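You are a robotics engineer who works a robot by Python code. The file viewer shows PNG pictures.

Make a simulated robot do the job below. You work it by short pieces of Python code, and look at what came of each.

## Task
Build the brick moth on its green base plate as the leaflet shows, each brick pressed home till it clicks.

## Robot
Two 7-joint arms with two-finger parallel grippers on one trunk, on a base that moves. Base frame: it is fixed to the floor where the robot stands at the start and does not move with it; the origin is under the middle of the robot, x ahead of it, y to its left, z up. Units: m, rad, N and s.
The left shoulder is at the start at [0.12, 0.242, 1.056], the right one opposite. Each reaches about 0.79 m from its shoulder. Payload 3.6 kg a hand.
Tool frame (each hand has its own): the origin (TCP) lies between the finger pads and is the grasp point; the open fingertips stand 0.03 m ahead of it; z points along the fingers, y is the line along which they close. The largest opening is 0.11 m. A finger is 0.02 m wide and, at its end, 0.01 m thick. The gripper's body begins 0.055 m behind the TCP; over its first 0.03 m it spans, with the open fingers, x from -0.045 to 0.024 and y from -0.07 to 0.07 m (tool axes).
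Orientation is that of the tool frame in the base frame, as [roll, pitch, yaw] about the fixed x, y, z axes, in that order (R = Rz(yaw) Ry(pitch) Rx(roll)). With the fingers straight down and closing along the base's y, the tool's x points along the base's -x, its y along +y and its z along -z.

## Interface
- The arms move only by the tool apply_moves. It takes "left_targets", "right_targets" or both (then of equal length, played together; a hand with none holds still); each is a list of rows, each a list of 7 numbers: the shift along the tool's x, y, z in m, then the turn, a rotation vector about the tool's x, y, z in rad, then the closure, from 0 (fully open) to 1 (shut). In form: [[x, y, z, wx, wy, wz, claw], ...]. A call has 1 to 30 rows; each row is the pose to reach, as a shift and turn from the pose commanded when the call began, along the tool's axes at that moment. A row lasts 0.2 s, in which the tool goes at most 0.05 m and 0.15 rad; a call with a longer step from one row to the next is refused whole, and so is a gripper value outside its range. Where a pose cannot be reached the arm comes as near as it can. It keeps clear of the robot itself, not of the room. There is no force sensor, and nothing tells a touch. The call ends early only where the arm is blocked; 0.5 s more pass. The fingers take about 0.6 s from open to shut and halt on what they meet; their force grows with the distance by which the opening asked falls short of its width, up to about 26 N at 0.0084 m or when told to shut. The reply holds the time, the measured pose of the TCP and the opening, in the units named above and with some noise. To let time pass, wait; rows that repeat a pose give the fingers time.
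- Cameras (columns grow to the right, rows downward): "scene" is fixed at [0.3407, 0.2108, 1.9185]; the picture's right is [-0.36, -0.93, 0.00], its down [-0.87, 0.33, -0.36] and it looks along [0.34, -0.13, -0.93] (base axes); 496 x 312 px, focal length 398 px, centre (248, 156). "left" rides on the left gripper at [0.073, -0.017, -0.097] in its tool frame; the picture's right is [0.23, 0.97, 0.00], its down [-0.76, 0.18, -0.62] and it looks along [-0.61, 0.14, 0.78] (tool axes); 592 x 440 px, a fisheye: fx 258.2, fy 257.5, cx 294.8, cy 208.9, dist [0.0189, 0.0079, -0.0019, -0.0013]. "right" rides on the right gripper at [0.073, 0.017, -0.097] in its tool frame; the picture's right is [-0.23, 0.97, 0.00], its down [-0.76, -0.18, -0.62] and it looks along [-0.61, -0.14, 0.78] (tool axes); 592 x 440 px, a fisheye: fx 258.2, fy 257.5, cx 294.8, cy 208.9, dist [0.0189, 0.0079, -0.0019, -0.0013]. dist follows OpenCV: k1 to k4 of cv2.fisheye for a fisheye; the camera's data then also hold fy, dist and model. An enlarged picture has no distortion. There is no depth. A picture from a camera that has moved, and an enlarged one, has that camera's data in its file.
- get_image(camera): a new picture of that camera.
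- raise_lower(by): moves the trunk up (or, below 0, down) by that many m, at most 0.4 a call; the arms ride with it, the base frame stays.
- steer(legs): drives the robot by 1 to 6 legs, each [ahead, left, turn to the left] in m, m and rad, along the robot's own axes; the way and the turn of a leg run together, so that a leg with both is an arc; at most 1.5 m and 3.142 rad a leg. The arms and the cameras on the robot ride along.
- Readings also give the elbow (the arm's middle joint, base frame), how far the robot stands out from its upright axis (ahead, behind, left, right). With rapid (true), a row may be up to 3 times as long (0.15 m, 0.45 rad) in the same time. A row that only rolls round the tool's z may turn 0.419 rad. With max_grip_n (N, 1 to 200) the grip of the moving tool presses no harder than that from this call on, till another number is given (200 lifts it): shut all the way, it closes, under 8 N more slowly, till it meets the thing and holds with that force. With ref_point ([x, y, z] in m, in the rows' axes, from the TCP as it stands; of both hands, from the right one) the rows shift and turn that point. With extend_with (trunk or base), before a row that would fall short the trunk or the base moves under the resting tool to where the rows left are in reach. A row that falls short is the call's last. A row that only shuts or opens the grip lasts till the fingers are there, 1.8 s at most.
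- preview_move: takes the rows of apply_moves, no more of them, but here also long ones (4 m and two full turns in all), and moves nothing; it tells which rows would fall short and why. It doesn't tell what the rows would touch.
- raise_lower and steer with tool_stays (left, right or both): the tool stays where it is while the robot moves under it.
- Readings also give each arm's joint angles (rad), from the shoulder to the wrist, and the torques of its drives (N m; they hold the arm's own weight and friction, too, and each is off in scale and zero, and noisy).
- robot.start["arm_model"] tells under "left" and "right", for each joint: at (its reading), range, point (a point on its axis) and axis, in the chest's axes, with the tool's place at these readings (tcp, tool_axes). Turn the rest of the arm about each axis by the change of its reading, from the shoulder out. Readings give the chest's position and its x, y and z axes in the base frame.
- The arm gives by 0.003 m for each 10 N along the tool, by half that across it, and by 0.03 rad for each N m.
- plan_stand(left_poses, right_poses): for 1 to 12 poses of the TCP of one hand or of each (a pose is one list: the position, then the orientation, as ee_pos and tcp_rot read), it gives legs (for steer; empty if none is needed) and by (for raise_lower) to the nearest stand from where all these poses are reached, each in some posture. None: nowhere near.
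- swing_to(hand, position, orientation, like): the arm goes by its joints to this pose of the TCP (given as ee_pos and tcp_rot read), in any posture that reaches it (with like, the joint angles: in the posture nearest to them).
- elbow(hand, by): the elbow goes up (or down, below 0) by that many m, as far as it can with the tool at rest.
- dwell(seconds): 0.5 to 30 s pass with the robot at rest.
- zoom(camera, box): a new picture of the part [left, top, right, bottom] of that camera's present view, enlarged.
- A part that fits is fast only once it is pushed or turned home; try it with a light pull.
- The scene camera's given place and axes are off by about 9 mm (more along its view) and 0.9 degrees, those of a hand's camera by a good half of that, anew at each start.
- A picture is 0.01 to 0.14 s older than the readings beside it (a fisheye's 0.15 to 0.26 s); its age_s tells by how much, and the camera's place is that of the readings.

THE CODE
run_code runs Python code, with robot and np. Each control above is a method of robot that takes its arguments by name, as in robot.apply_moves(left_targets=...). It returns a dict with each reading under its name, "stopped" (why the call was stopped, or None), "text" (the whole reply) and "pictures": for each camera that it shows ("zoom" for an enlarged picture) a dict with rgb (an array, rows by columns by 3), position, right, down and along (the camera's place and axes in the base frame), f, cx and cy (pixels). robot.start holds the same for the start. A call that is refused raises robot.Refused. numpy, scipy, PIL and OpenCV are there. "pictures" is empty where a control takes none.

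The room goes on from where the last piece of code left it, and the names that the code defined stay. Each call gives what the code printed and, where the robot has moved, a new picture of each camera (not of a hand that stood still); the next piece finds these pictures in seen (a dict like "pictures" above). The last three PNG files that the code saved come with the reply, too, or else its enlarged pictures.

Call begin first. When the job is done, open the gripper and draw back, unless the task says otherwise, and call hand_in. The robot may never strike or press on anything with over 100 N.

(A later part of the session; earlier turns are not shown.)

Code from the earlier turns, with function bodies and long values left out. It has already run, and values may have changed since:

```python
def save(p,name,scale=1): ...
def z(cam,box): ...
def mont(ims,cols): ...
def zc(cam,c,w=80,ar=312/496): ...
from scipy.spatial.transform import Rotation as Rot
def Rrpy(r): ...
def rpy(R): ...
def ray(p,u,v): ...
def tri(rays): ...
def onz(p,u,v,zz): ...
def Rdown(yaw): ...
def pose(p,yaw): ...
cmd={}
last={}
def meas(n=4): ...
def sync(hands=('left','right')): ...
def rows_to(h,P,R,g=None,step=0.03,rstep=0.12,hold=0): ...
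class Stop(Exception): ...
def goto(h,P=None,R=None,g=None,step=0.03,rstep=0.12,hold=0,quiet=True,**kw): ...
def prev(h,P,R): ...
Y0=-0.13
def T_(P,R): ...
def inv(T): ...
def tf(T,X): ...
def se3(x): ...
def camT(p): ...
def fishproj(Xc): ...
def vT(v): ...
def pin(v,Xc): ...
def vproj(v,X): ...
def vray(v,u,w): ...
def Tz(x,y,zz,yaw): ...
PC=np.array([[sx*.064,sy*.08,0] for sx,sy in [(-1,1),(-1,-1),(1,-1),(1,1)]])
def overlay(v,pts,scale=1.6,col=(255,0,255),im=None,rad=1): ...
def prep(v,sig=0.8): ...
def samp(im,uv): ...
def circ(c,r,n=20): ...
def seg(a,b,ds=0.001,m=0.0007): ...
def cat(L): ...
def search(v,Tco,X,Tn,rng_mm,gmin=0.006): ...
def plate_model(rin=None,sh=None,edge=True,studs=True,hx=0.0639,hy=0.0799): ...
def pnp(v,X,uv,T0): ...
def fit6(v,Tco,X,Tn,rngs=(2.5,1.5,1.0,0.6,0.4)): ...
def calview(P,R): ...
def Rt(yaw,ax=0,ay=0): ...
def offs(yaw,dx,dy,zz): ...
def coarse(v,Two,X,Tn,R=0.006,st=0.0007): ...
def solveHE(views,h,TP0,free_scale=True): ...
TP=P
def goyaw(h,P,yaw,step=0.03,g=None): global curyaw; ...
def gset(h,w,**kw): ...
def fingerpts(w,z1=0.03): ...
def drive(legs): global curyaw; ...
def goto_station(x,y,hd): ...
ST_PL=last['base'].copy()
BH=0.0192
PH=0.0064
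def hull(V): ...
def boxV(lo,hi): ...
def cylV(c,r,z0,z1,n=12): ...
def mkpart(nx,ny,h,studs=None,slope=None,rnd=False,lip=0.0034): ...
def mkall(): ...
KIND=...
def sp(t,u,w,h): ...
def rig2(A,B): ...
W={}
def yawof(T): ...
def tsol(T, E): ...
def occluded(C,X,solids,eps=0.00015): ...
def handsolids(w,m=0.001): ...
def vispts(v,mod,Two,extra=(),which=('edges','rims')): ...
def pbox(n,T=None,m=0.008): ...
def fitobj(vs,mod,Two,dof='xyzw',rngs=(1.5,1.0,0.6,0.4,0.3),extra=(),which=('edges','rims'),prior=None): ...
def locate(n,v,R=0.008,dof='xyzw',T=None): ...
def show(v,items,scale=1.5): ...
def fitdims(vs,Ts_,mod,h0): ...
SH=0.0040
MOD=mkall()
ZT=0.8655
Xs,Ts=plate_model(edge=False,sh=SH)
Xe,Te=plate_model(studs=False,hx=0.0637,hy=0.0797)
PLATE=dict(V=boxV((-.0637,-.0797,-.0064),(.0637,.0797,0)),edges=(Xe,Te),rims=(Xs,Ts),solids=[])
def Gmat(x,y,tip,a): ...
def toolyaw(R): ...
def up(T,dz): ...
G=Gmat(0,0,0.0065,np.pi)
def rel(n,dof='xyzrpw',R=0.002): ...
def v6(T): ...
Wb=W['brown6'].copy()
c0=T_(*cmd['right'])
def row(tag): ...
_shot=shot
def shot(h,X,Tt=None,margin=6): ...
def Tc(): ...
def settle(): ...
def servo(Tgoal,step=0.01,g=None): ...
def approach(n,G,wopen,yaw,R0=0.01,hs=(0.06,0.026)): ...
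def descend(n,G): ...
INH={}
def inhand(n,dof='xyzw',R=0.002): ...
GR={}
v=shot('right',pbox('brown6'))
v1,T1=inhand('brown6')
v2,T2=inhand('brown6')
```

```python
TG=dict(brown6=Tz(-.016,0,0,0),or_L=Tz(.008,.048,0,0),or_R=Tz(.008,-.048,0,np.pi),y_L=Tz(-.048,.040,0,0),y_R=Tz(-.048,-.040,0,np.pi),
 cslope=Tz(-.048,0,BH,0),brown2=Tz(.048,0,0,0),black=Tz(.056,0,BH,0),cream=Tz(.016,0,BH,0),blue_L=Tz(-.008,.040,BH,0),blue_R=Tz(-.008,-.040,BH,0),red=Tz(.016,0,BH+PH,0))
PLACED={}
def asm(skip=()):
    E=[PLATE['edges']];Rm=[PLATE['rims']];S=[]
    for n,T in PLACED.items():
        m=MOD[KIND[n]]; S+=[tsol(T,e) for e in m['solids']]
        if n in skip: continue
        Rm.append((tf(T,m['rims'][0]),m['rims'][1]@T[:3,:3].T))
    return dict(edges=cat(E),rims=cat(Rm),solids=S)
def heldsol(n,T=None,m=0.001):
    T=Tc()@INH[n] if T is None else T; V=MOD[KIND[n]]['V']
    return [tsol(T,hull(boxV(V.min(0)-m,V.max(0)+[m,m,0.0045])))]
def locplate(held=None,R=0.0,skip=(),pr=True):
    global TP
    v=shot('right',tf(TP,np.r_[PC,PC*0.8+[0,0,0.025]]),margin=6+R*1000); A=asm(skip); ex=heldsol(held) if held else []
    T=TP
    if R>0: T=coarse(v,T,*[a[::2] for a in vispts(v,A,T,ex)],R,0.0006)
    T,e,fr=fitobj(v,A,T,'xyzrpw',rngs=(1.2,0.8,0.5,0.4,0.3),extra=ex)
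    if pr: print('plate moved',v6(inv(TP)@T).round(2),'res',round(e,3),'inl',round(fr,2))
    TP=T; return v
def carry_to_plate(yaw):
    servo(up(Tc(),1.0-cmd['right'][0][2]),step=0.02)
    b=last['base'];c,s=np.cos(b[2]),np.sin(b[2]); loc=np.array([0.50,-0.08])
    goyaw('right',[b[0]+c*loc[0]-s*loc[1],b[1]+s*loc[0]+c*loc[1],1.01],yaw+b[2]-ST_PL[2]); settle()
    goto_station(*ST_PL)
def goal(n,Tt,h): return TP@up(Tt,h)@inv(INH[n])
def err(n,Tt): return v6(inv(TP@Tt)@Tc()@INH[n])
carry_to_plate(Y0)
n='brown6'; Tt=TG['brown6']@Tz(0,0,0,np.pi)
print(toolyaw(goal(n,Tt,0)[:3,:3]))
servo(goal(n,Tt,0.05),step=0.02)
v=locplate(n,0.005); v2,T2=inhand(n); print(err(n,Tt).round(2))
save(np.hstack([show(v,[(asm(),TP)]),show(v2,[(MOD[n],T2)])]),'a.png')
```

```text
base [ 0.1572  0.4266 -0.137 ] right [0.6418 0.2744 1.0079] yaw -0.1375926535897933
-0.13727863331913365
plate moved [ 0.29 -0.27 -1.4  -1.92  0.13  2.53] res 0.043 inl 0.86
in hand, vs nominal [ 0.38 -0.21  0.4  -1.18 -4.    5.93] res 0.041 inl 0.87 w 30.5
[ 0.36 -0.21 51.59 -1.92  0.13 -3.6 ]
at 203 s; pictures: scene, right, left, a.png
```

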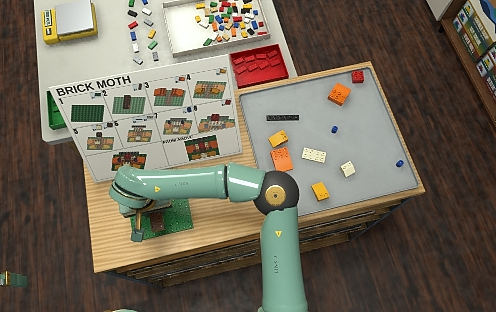

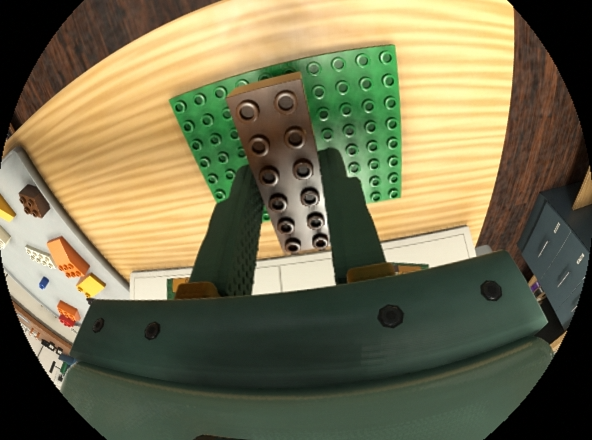

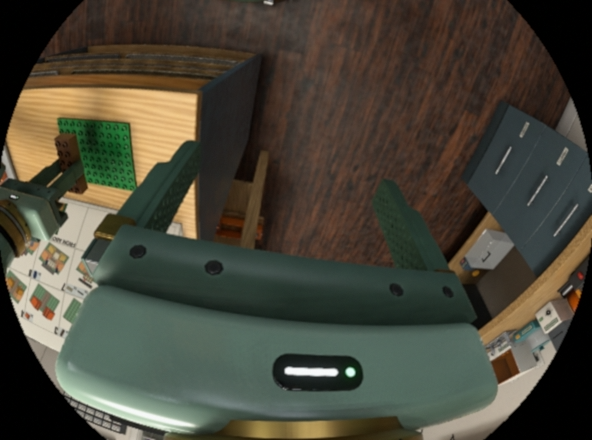

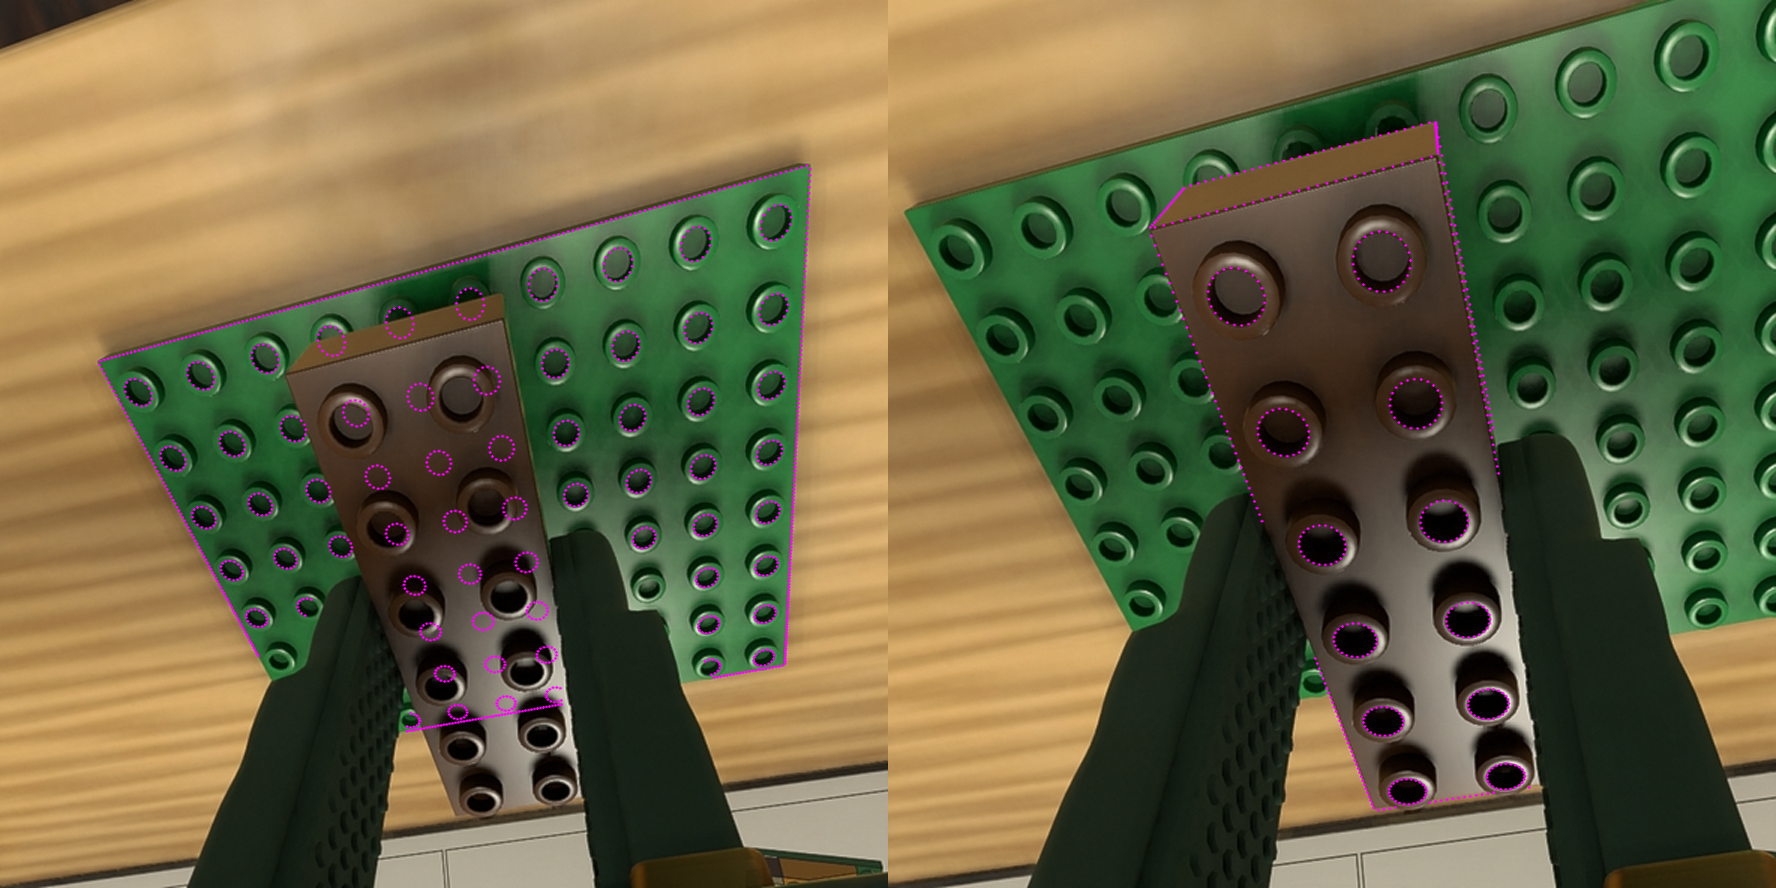

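```python
def align(n,Tt,hs=(0.02,0.010,0.0055),tol=0.25,tries=4,dof='xyzw'):
    for h in hs:
        servo(goal(n,Tt,h),step=0.006); locplate(n,0.0015,pr=False); e=err(n,Tt); print(h,'err',e.round(2))
    for i in range(tries):
        if np.hypot(e[0],e[1])<tol and abs(e[5])<6: break
        servo(goal(n,Tt,h+0.004),step=0.004); servo(goal(n,Tt,h),step=0.004); locplate(n,0.001,pr=False); e=err(n,Tt); print(h,'again',e.round(2))
    return e
AM=robot.start['arm_model']
def jac(h,q,raw):
    a=AM[h];pts=np.array(a['point']);ax=np.array(a['axis']);T=np.eye(4);P=[];A=[]
    for i in range(7):
        P.append(tf(T,pts[i]));A.append(T[:3,:3]@ax[i])
        Rm=Rot.from_rotvec(ax[i]/np.linalg.norm(ax[i])*(q[i]-a['at'][i])).as_matrix();T=T@T_(pts[i]-Rm@pts[i],Rm)
    tcp=tf(T,a['tcp']);C=np.array(raw['chest axes']).T
    return np.array([C@np.cross(A[i],tcp-P[i]) for i in range(7)])
def force(tq0):
    J=jac('right',last['right_q'],last['raw']); return np.linalg.lstsq(J,-(last['right_tq']-tq0),rcond=None)[0]
def push(n,Tt,dzs,dof='xyzw',ref=None):
    """steps down along the plate's normal; prints gap and give"""
    for dz in dzs:
        servo(up(Tc(),-dz*1e-3),step=0.002); meas(3); 
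        v=locplate(n,0.0,pr=False) if False else trackplate(n,dz)
        T=Tc()@INH[n]; v2=shot('right',pbox(n,T,0.005)); mod=MOD[KIND[n]]
        T,e,fr=fitobj(v2,mod,T,dof,extra=asm()['solids']); INH[n]=inv(Tc())@T
        give=(TP[2,3]-PR['z0'])*-1e3
        print('err',err(n,Tt).round(2),'slip',v6(inv(PR['inh'])@INH[n])[:3].round(2),'give',round(give,2),'F',force(PR['tq']).round(1),'inl',round(fr,2),round(PR['fr'],2))
    return v,v2,T
def trackplate(n,dz):
    global TP
    v=shot('right',tf(TP,np.r_[PC,PC*0.8+[0,0,0.025]]),margin=8); A=asm(); ex=heldsol(n) if n else []
    best=None
    for d in sorted(set([0,dz/2,dz]+([-3,-6,-9] if dz>0 and PR.get('wide') else []))):
        T,e,fr=fitobj(v,A,up(TP,-d*1e-3),'xyzrpw',rngs=(1.2,0.8,0.5,0.3),extra=ex)
        if best is None or fr>best[2]: best=(T,e,fr)
        if fr>0.8: break
    if best[2]<0.6:
        for d in (-2,-4,-6,-8,2,4):
            T=up(TP,-d*1e-3);T=coarse(v,T,*[a[::2] for a in vispts(v,A,T,ex)],0.003,0.0006)
            T,e,fr=fitobj(v,A,T,'xyzrpw',rngs=(1.2,0.8,0.5,0.3),extra=ex)
            if fr>best[2]: best=(T,e,fr)
            if fr>0.75: break
    TP=best[0];PR['fr']=best[2]; return v
PR={}
def pstart(n):
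    meas(6); PR.update(z0=TP[2,3],tq=last['right_tq'].copy(),inh=INH[n].copy() if n else None,TP0=TP.copy(),fr=1)
align(n,Tt); v2,T2=inhand(n); print(err(n,Tt).round(2))
pstart(n)
v,v2,T=push(n,Tt,[1.5,1,1,1])
save(np.hstack([show(v,[(asm(),TP)]),show(v2,[(MOD[n],T)])]),'a.png')
```

```text
0.02 err [ 0.17  0.3  19.38 -1.29 -0.33 -3.39]
0.01 err [-0.6  -0.29 10.73 -1.34 -0.23  5.11]
0.0055 err [ 0.19 -0.95  5.62  5.27  1.66 -0.84]
0.0055 again [-0.67 -0.26  4.8  -3.35  3.09 -0.64]
0.0055 again [ 0.08 -0.09  6.08  5.94  0.36 -0.48]
in hand, vs nominal [ 0.32 -0.17  0.33 -1.18 -4.    5.38] res 0.042 inl 0.88 w 30.5
[ 0.02 -0.05  6.01  5.94  0.36 -1.03]
err [ 0.12 -0.15  4.1   5.12  0.5  -0.26] slip [-0.02 -0.02  0.  ] give -0.41 F [0.1 0.6 1. ] inl 0.86 0.8
err [ 0.12 -0.12  4.02  6.15  0.87 -0.14] slip [-0.02 -0.   -0.01] give 0.53 F [ 0.6 -0.6  1.9] inl 0.86 0.78
err [ 0.12 -0.15  3.93  5.92 -0.1  -0.01] slip [-0.03  0.   -0.  ] give 1.41 F [-1.  -0.9  4.2] inl 0.86 0.8
err [ 0.09 -0.16  3.81  6.23  2.12 -0.2 ] slip [-0.04 -0.01 -0.02] give 2.35 F [ 1.1 -1.8  6.5] inl 0.87 0.79
at 225 s; pictures: scene, right, a.png
```

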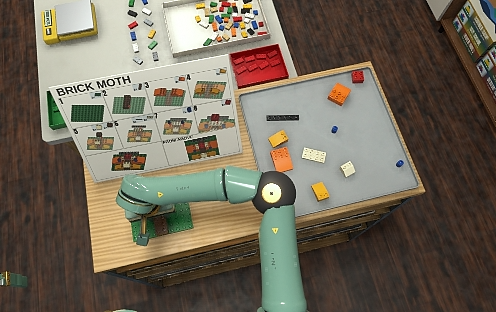

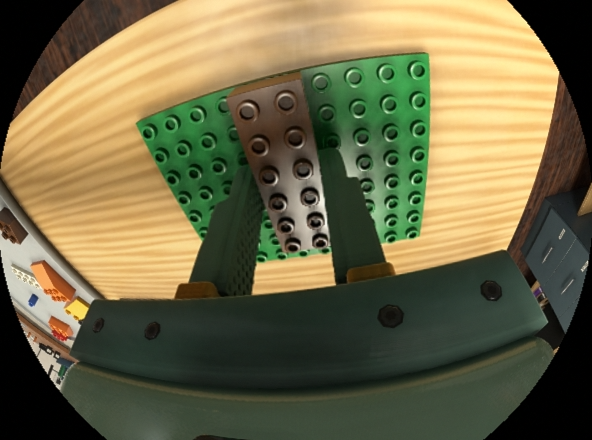

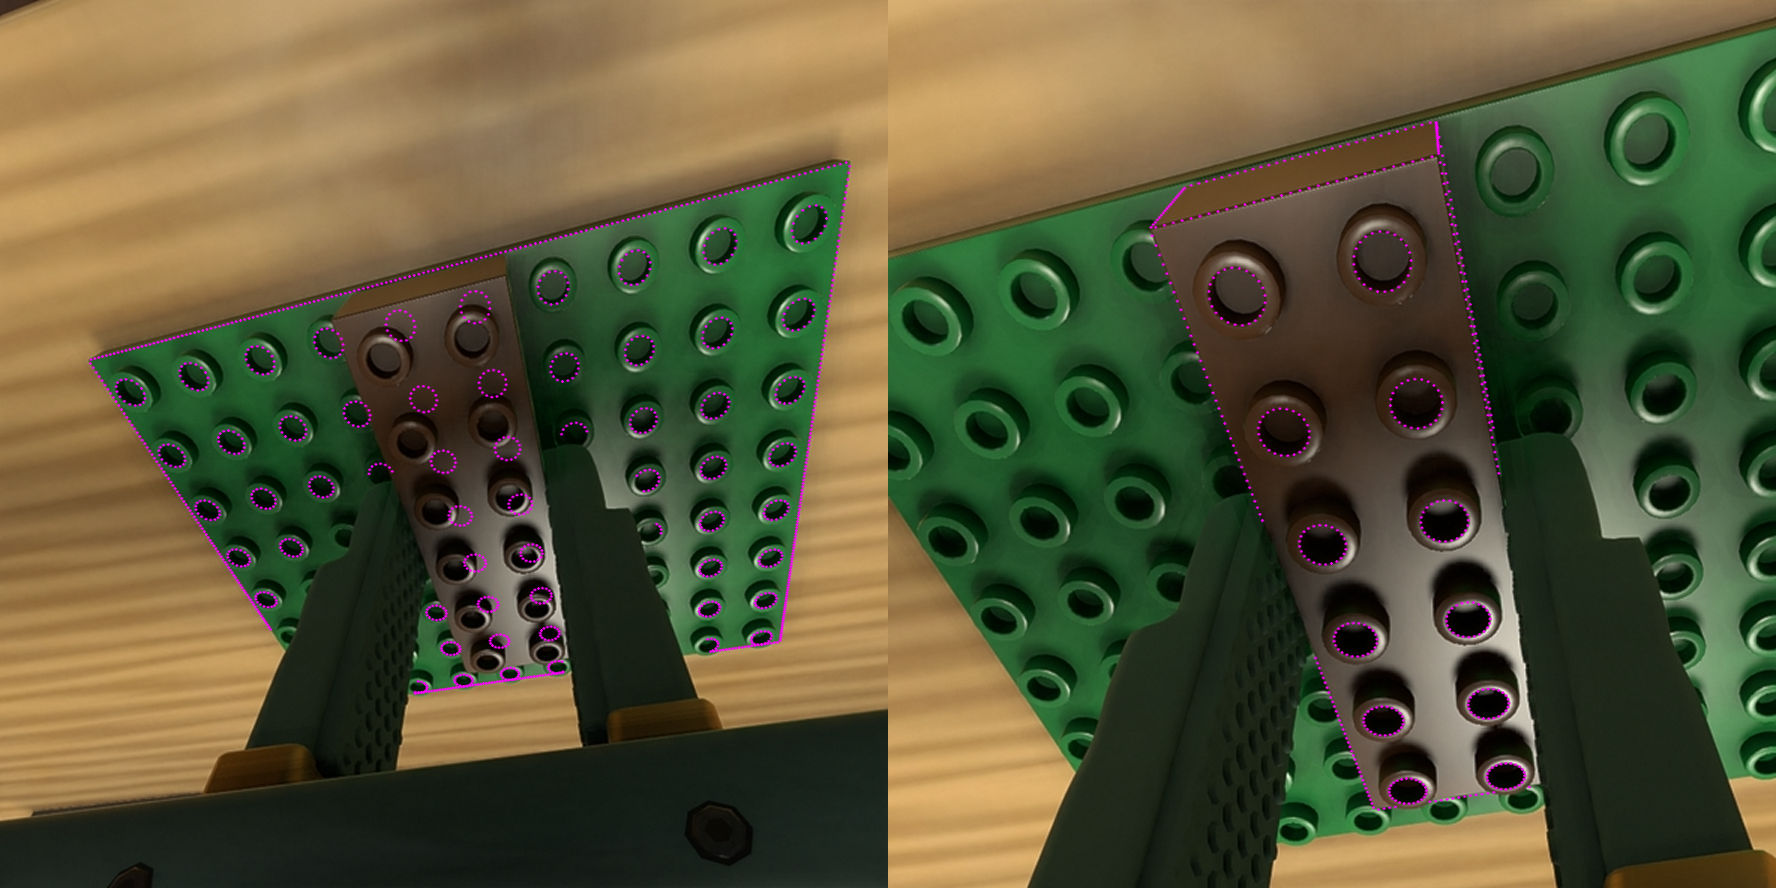

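```python
for i in range(5):
    v,v2,T=push(n,Tt,[1.5])
    if err(n,Tt)[2]<0.4: break
save(np.hstack([show(v,[(asm(),TP)]),show(v2,[(MOD[n],T)])]),'a.png')
```

```text
err [ 0.12 -0.16  3.75  5.64  1.39 -0.11] slip [-0.04  0.   -0.01] give 3.77 F [-1.  -1.8 11.1] inl 0.87 0.8
err [ 0.13 -0.17  3.68  5.56  1.66 -0.13] slip [-0.05 -0.   -0.02] give 5.21 F [-1.1 -2.1 13.4] inl 0.87 0.81
err [ 0.1  -0.16  3.6   2.83  2.61  0.09] slip [-0.04 -0.   -0.01] give 6.63 F [ 0.1  0.1 15.2] inl 0.87 0.79
err [ 0.12 -0.13  3.55  2.31  3.57 -0.08] slip [-0.04 -0.   -0.  ] give 8.09 F [-0.2 -0.7 20. ] inl 0.87 0.8
err [ 0.11 -0.14  3.47  2.09  3.78 -0.07] slip [-0.03 -0.    0.01] give 9.51 F [-0.1 -1.  22.3] inl 0.84 0.8
at 237 s; pictures: scene, a.png
```

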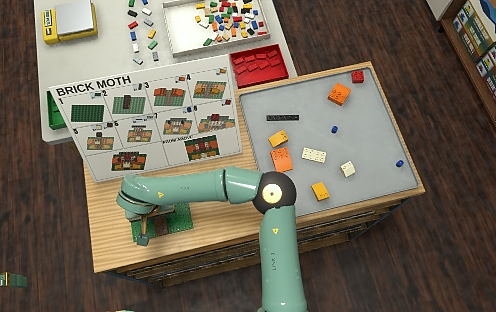

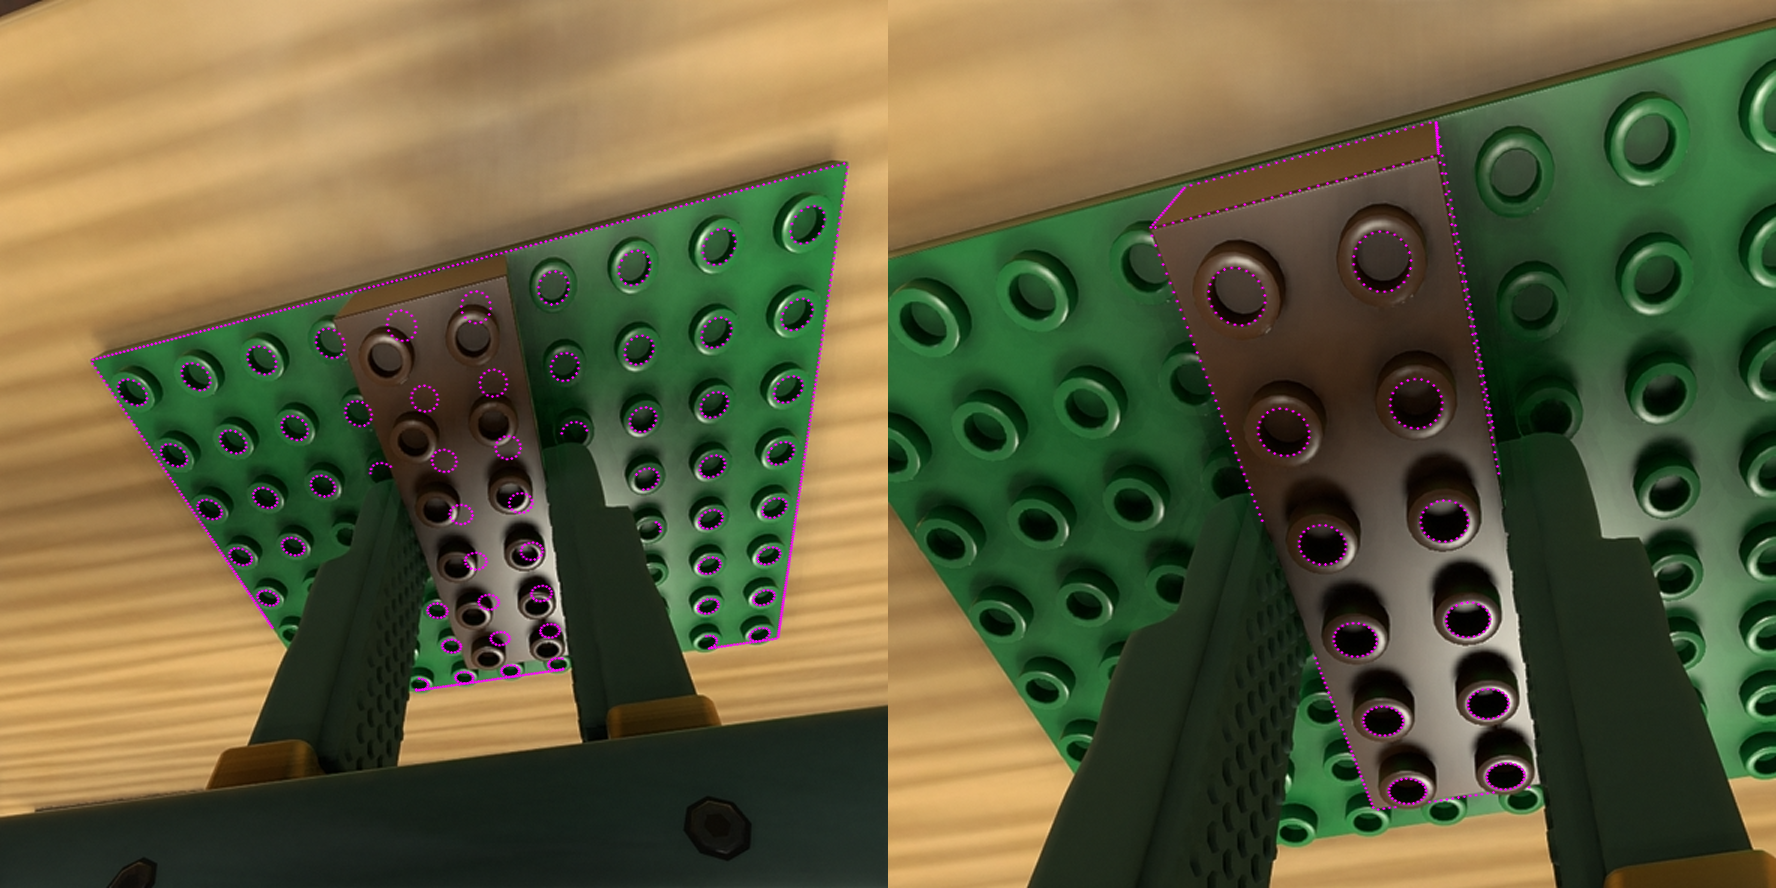

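```python
for i in range(5):
    v,v2,T=push(n,Tt,[1.5])
    if err(n,Tt)[2]<0.4: break
save(np.hstack([show(v,[(asm(),TP)]),show(v2,[(MOD[n],T)])]),'a.png')
```

```text
err [ 0.1  -0.16  3.43  1.64  5.2  -0.03] slip [-0.04  0.    0.02] give 10.98 F [-0.1 -1.7 26.8] inl 0.84 0.8
err [ 0.08 -0.14  3.36  1.64  5.99  0.02] slip [-0.04 -0.01  0.03] give 12.4 F [-0.  -1.8 28.9] inl 0.82 0.8
err [ 0.03 -0.16  3.28  1.49  8.74  0.72] slip [-0.05 -0.02  0.18] give 13.72 F [-0.1 -2.4 33.4] inl 0.79 0.78
err [ 0.   -0.16  3.26  1.42  9.92  0.71] slip [-0.05 -0.01  0.9 ] give 14.51 F [-0.2 -2.6 34.3] inl 0.77 0.79
err [ 0.02 -0.15  3.24  1.41  9.75  1.07] slip [-0.08 -0.    2.01] give 14.87 F [-0.2 -2.5 34.3] inl 0.78 0.8
at 249 s; pictures: scene, a.png
```

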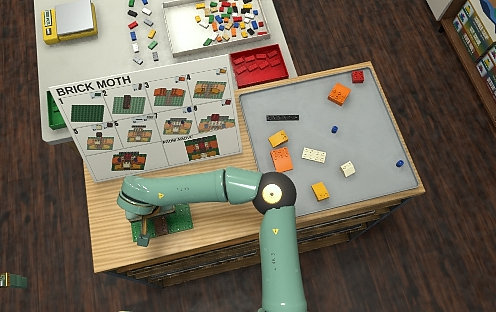

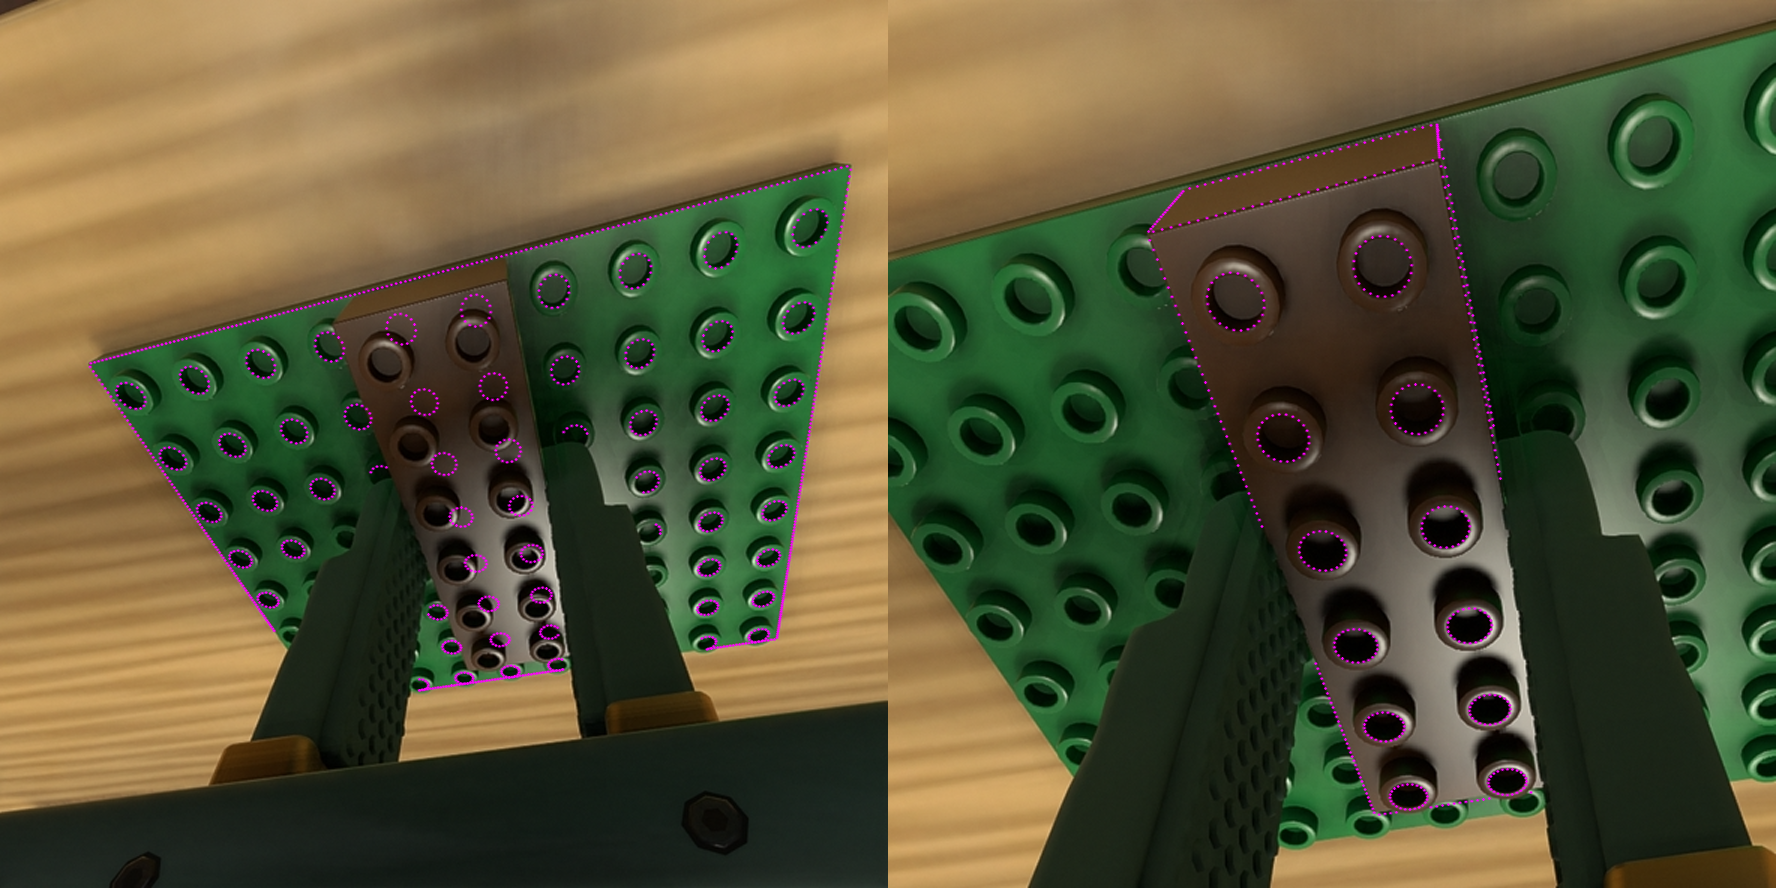

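```python
v,v2,T=push(n,Tt,[-5,-5,-4])
gset('right',0.042); settle()
def check(n,Tt,dof='xyzrpw',T0=None,R=0.0,pr=True):
    """pose of a free part against the plate, from the present view"""
    T=TP@(Tt if T0 is None else T0); mod=MOD[KIND[n]]
    v=shot('right',pbox(n,T,0.006))
    ex=[tsol(TP,tsol(Tp,e)) for k,Tp in PLACED.items() if k!=n for e in MOD[KIND[k]]['solids']]
    best=None
    for dz in ((0,1.3,2.6,4) if T0 is None else (0,)):
        r=fitobj(v,mod,up(T,dz*1e-3),'xyz' if mod['rnd'] else 'xyzw',rngs=(1.0,0.6,0.4,0.3),extra=ex)
        if best is None or r[2]>best[2]: best=r
    if dof=='xyzrpw' and not mod['rnd']: best=fitobj(v,mod,best[0],dof,rngs=(0.6,0.4,0.3,0.3),extra=ex)
    T=best[0]
    if pr: print(n,'vs target',v6(inv(TP@Tt)@T).round(2),'res',round(best[1],3),'inl',round(best[2],2))
    return v,T
servo(up(Tc(),0.03),step=0.005)
PLACED[n]=up(Tt,0.0035)
v=locplate(None,0.002,skip=(n,)); v2,T=check(n,Tt)
save(np.hstack([show(v,[(asm(),TP)]),show(v2,[(MOD[n],T)])]),'a.png')
```

```text
err [ 0.04 -0.16  3.2   1.61  8.74  0.69] slip [-0.07 -0.02  2.02] give 9.81 F [-0.2 -1.4 24.1] inl 0.78 0.81
err [ 0.05 -0.16  3.21  1.93  7.12  0.52] slip [-0.08 -0.01  2.02] give 4.78 F [-0.2  0.1 12.7] inl 0.79 0.8
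err [ 0.05 -0.13  3.22  2.81  6.18  0.44] slip [-0.08 -0.01  2.02] give 0.78 F [0.1 0.4 4. ] inl 0.8 0.8
plate moved [ 0.4  -0.31  1.62 -1.74 -8.91  1.02] res 0.066 inl 0.78
brown6 vs target [ 0.27 -0.11  3.35  1.23 -2.77 -0.33] res 0.062 inl 0.73
at 260 s; pictures: scene, right, a.png
```

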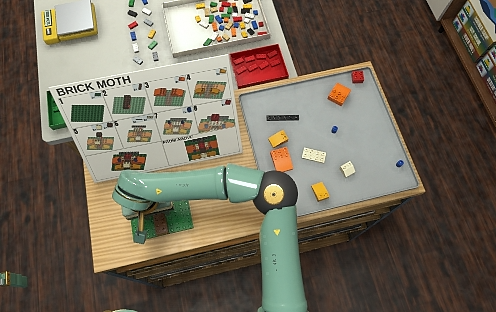

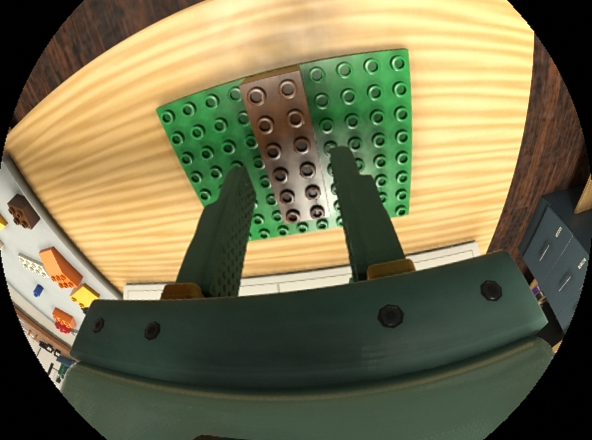

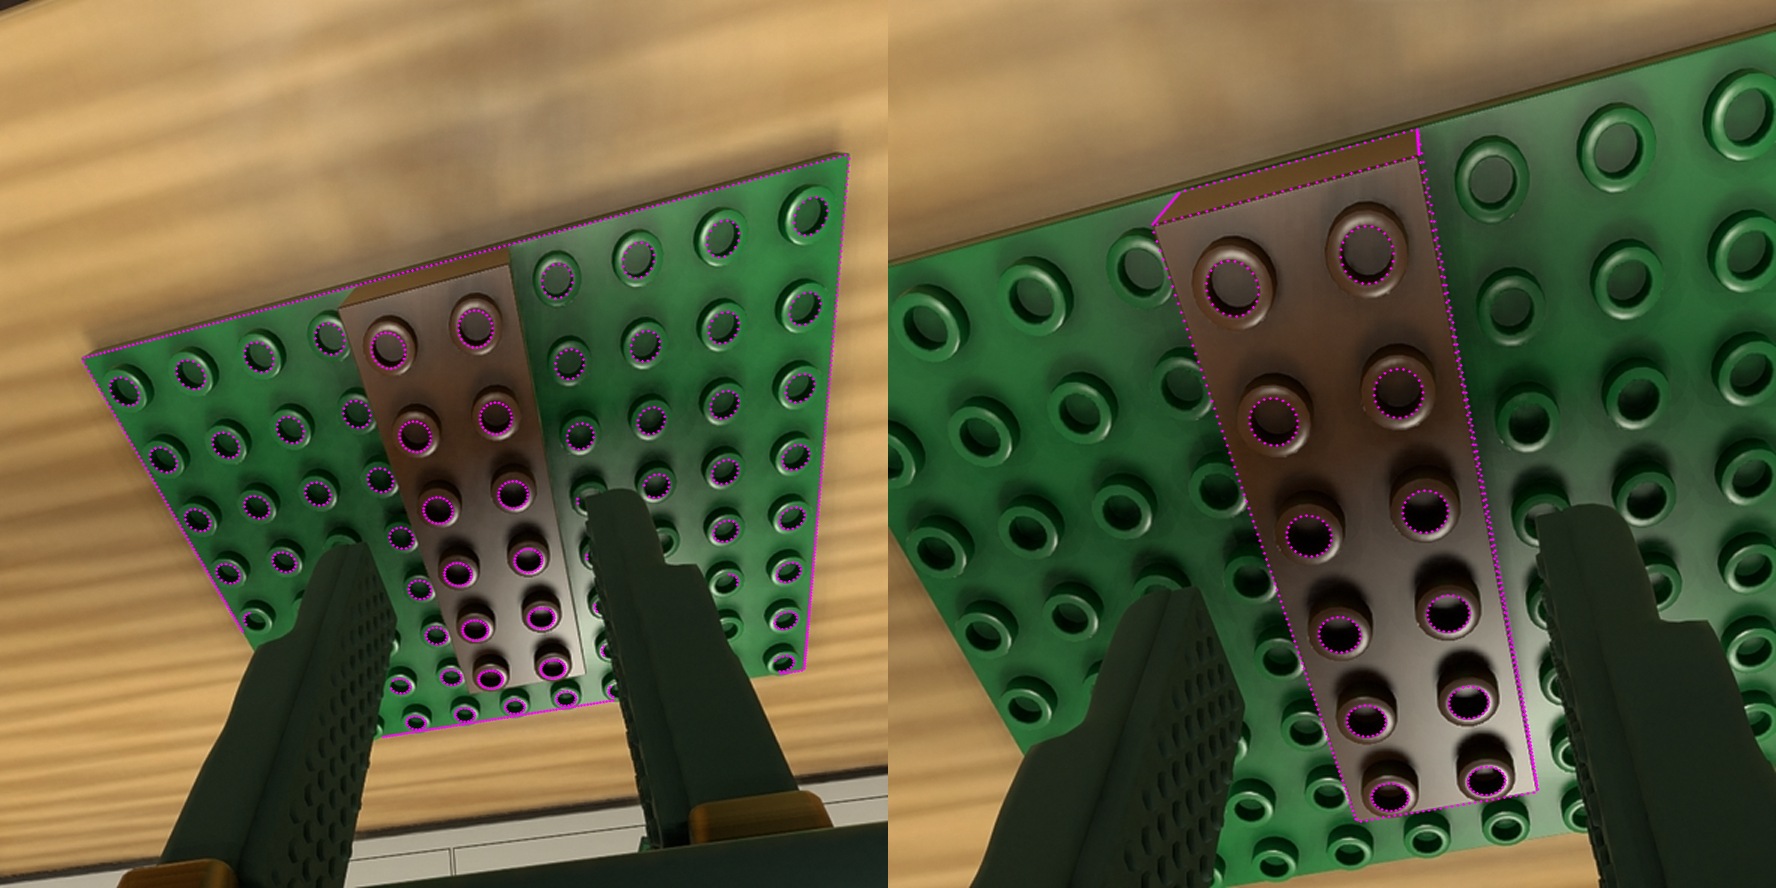

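```python
def presspose(x,y,ztop,yaw): return TP@T_([x,y,ztop+0.030],Rdown(yaw))
CUR={}
def pstep(n,Tt,dz,dof='xyzrpw'):
    global TP
    servo(up(Tc(),-dz*1e-3),step=0.002); meas(3)
    keep=PLACED[n]; v=shot('right',tf(TP,np.r_[PC,PC*0.8+[0,0,0.025]]),margin=8); A=asm(skip=(n,)); best=None
    for d in (dz,dz/2,0,dz-2,dz-3.5):
        T,e,fr=fitobj(v,A,up(TP,-d*1e-3),'xyzrpw',rngs=(1.2,0.8,0.5,0.3))
        if best is None or fr>best[2]: best=(T,e,fr)
        if fr>PR['fr']-0.04: break
    if best[2]<0.55:
        for d in (dz,dz-2,dz-4,0):
            T=up(TP,-d*1e-3);T=coarse(v,T,*[a[::2] for a in vispts(v,A,T)],0.004,0.0006)
            T,e,fr=fitobj(v,A,T,'xyzrpw',rngs=(1.2,0.8,0.5,0.3))
            if fr>best[2]: best=(T,e,fr)
    TP=best[0];PR['fr']=min(best[2],0.8)
    v2,T=check(n,Tt,dof,pr=False); PLACED[n]=inv(TP)@T; e=v6(inv(TP@Tt)@T)
    D=v6(inv(PR['TP0'])@TP); give=-D[2]; F=force(PR['tq'])
    tip=(tf(inv(T),tf(Tc(),[0,0,0.03]))[2]-MOD[KIND[n]]['h']-SH)*1e3
    print('err',e.round(2),'give',round(give,1),'side',D[:2].round(1),'tip',round(tip,1),'F',F.round(0),'inl',round(best[2],2))
    CUR.update(v=v,v2=v2,T=T,e=e,give=give,F=F[2]); return e,give,F[2]
def showcur(n,name='a.png'): save(np.hstack([show(CUR['v'],[(asm(),TP)]),show(CUR['v2'],[(MOD[KIND[n]],CUR['T'])])]),name)
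PLACED[n]=inv(TP)@T
gset('right',0.0)
servo(presspose(-.016,0,BH+SH+0.0033+0.002,0),step=0.005); locplate(None,0.001,skip=(n,))
pstart(None); PR['fr']=0.8
for dz in (3,4,4,3,2,2,2):
    e,give,F=pstep(n,Tt,dz)
    if e[2]<0.4 or F>52: break
showcur(n)
```

```text
plate moved [ 0.29 -0.13 -0.3   2.45 -0.06  4.74] res 0.058 inl 0.76
err [  0.21  -0.09   1.93 -12.77 -13.39  -0.89] give 0.1 side [-0.4  0.3] tip 0.8 F [ 0.  0. -0.] inl 0.76
err [ 0.37 -0.13  3.45  1.29  1.14 -1.  ] give 3.5 side [-0.   0.4] tip -1.4 F [-1. -1.  8.] inl 0.76
err [  0.34   0.44   2.44  12.55 -12.44  -8.87] give 7.5 side [-0.   0.4] tip -0.4 F [ 0.  1. 17.] inl 0.75
err [ 0.36 -0.09  3.46  0.26  2.18 -1.4 ] give 10.5 side [-0.   0.4] tip -1.5 F [-1. -3. 24.] inl 0.74
err [  0.21  -0.11   1.94 -13.11 -13.69  -1.11] give 12.5 side [-0.1  0.4] tip 0.0 F [-1. -3. 29.] inl 0.75
err [  0.24  -0.08   1.92 -13.29 -13.96  -1.13] give 14.5 side [-0.1  0.4] tip 0.0 F [-1. -4. 33.] inl 0.75
err [ 0.27  0.47  2.15 10.53 -5.33 -8.47] give 16.3 side [-0.   0.4] tip -0.4 F [ 0. -2. 37.] inl 0.75
at 284 s; pictures: scene, right, a.png
```

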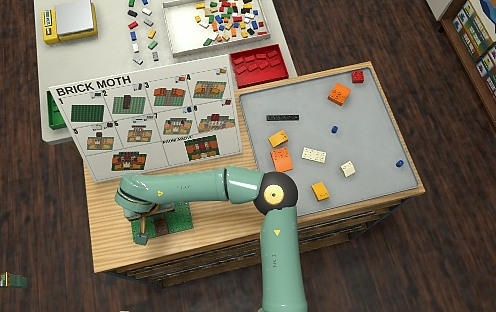

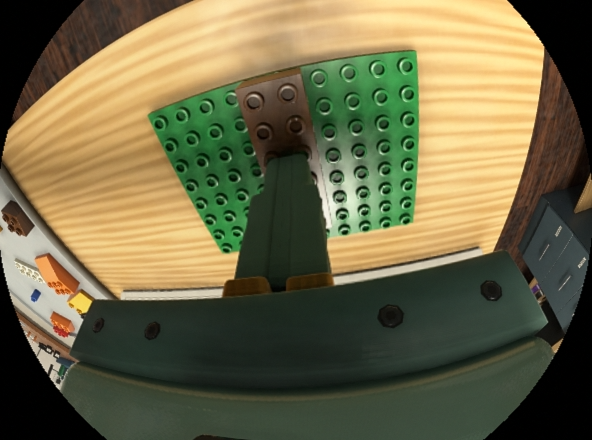

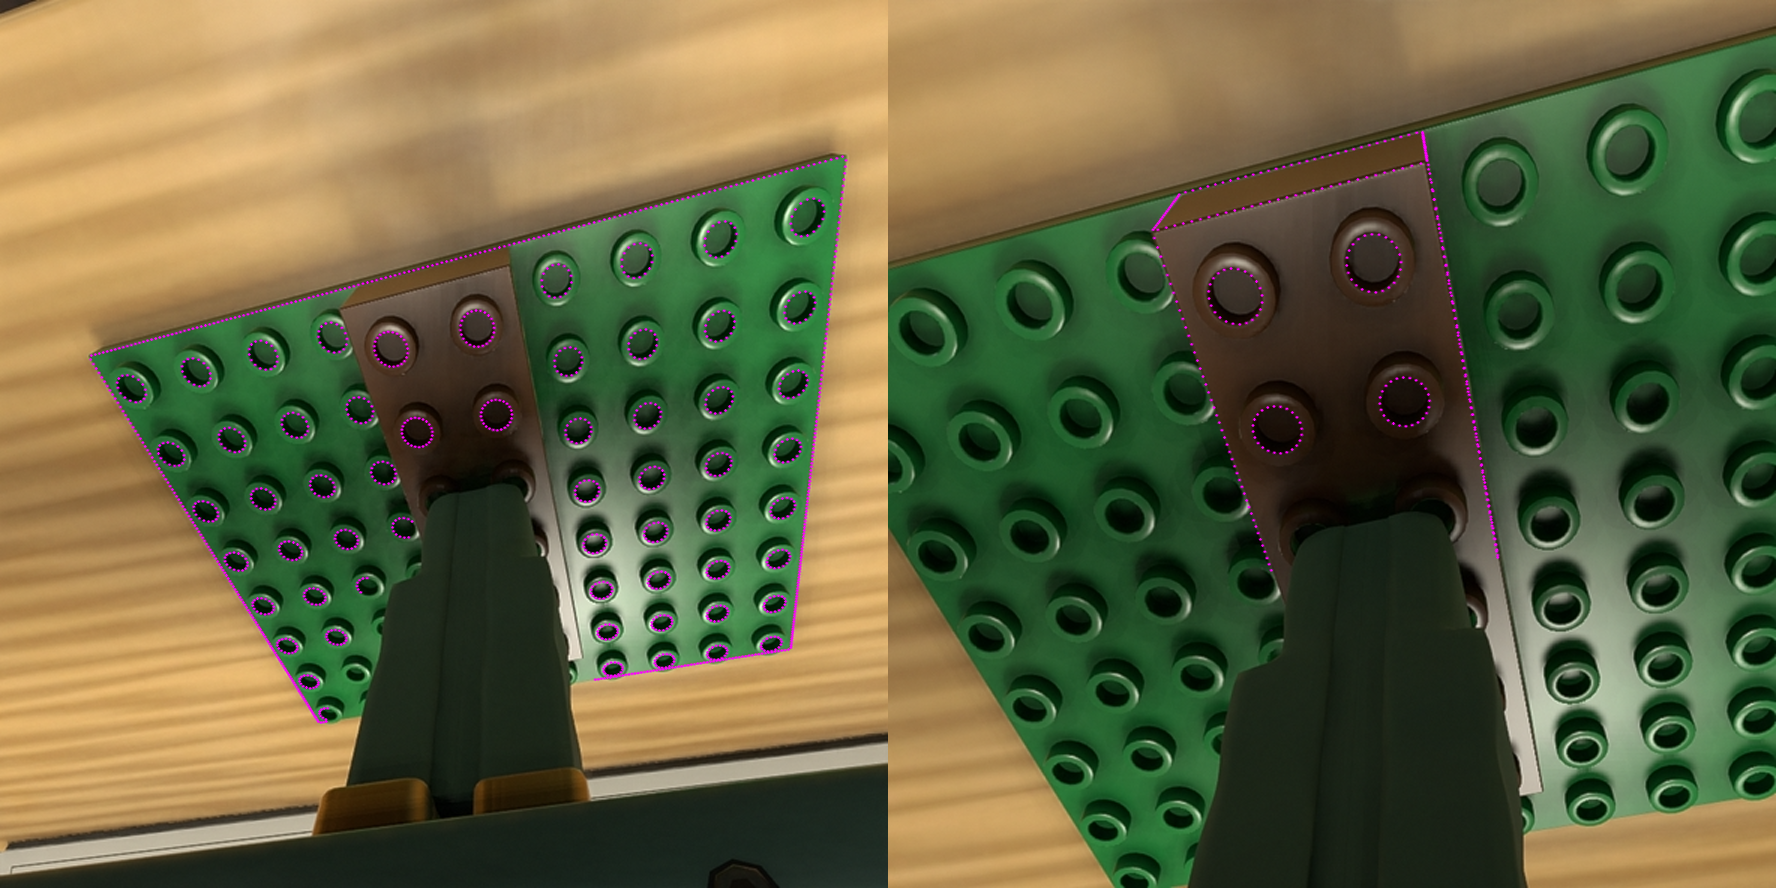

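```python
TIP=0.0286
def tipgap(ztop): return (tf(inv(TP),tf(Tc(),[0,0,TIP]))[2]-ztop)*1e3
print(tipgap(BH+SH))
for dz in (1.5,1.5,1.5,1.5,1.5):
    e,give,F=pstep(n,Tt,dz,'xyzw'); print('   tipgap',round(tipgap(BH+SH),2))
    if tipgap(BH+SH)<0.4 or F>55: break
showcur(n)
```

```text
3.163403412242305
err [-0.05  0.2  -0.32 -0.   -0.   -4.04] give 15.1 side [-0.1  0.4] tip -0.6 F [-0. -4. 34.] inl 0.78
   tipgap 0.53
err [-0.09  0.23 -0.48 -0.    0.   -2.14] give 16.6 side [-0.1  0.4] tip -0.4 F [-1. -5. 38.] inl 0.76
   tipgap 0.54
err [-0.09  0.23 -0.48 -0.   -0.   -2.18] give 18.2 side [-0.1  0.4] tip -0.4 F [ 1. -3. 40.] inl 0.76
   tipgap 0.54
err [-0.08  0.24 -0.44 -0.    0.   -2.72] give 19.7 side [-0.1  0.3] tip -0.4 F [ 1. -3. 44.] inl 0.76
   tipgap 0.54
err [-0.08  0.23 -0.48 -0.   -0.   -2.35] give 21.2 side [-0.1  0.3] tip -0.4 F [ 1. -3. 46.] inl 0.76
   tipgap 0.54
at 296 s; pictures: scene, a.png
```

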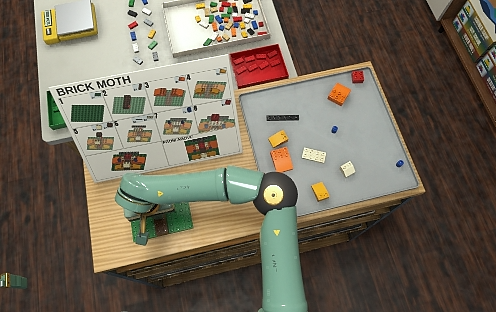

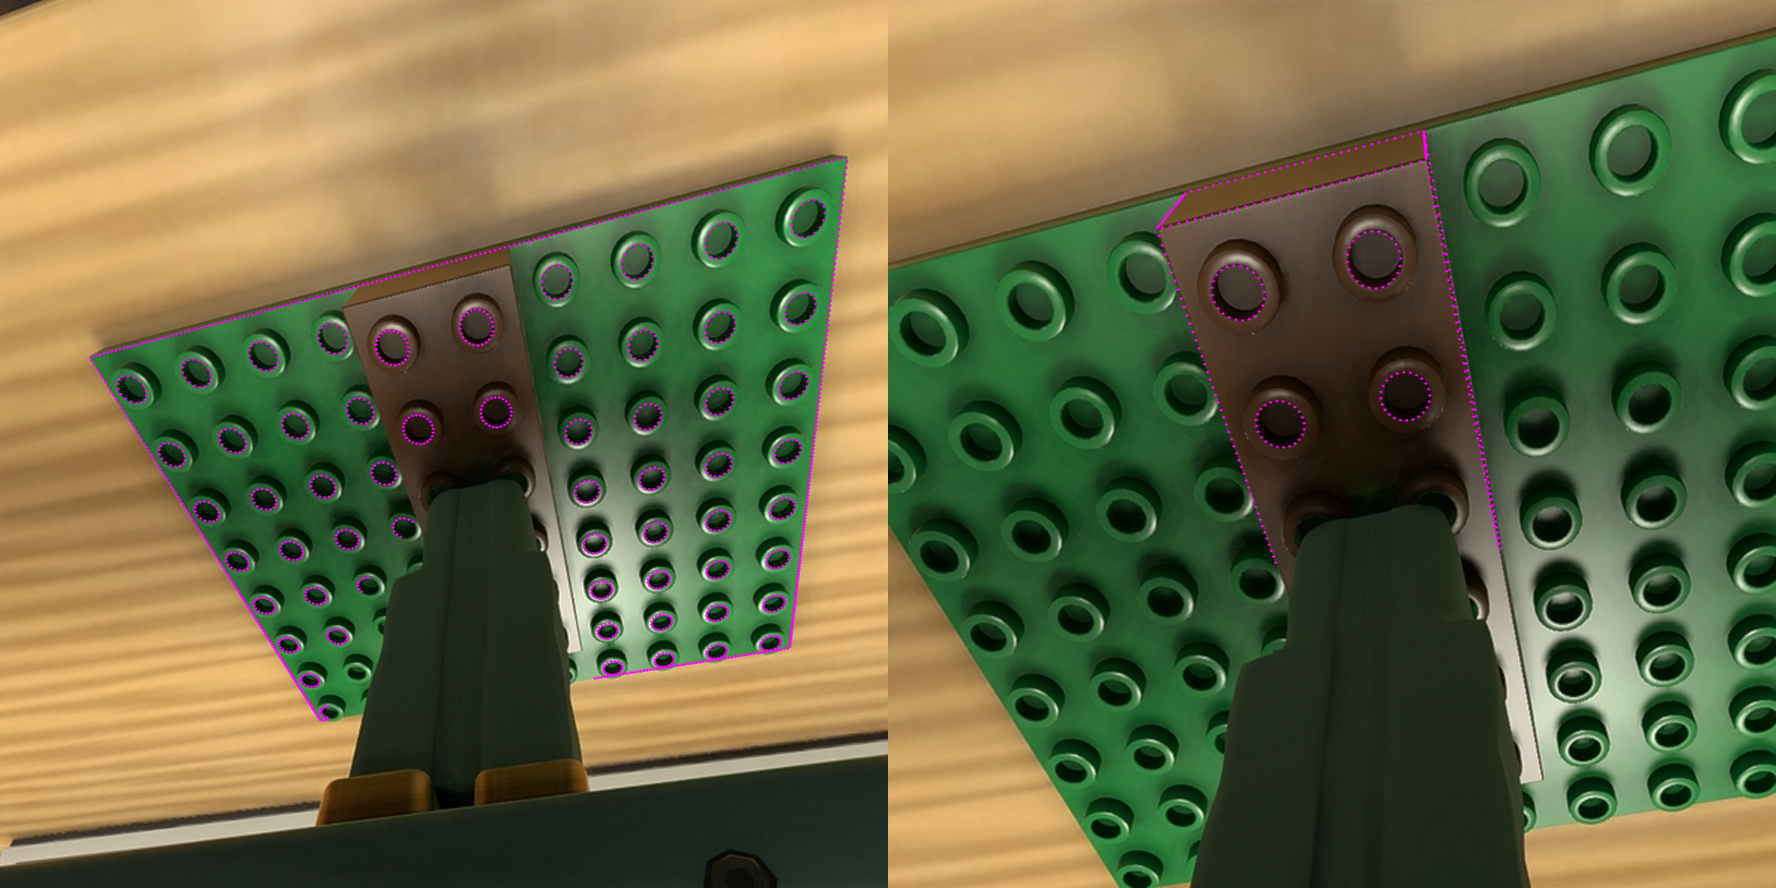

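```python
def unload(give):
    global TP
    servo(up(Tc(),(give+3)*1e-3),step=0.004); TP=PR['TP0'].copy()
unload(CUR['give'])
servo(up(Tc(),0.02)); gset('right',0.10)
PLACED[n]=Tt
def look(x,y,zz,yaw,tilt=0.0):
    """tool over plate point, yaw against the plate; tilt>0 leans the hand so that the camera looks flatter"""
    a=yawof(TP)+yaw
    goyaw('right',tf(TP,[x,y,zz]),a)
    if tilt: goto('right',None,Rdown(a)@Rot.from_rotvec([0,-tilt,0]).as_matrix())
    settle()
ims=[]
for args in [(-.016,0,0.085,0),(-.016,0.03,0.075,-np.pi/2,0.0),(-.016,0.05,0.085,-np.pi/2,0.5)]:
    look(*args); v=locplate(None,0.003,skip=(n,)); v2,T=check(n,Tt); ims.append(v2['rgb'])
save(np.hstack(ims),'a.png')
```

```text
plate moved [-0.56  1.17  0.89  2.43 -4.79 -4.18] res 0.056 inl 0.78
brown6 vs target [ 0.07 -0.19  0.3  -3.71  0.13  0.47] res 0.068 inl 0.71
plate moved [ 0.27 -0.06 -0.74  1.15  2.44 -1.02] res 0.081 inl 0.76
brown6 vs target [ 0.07  0.04 -0.    5.03 -2.02 -2.37] res 0.046 inl 0.93
plate moved [-0.27 -0.5  -0.18 -2.75 -1.53  0.68] res 0.082 inl 0.65
brown6 vs target [ 0.    0.38  0.25 20.34  0.83  1.52] res 0.083 inl 0.65
at 308 s; pictures: scene, right, a.png
```

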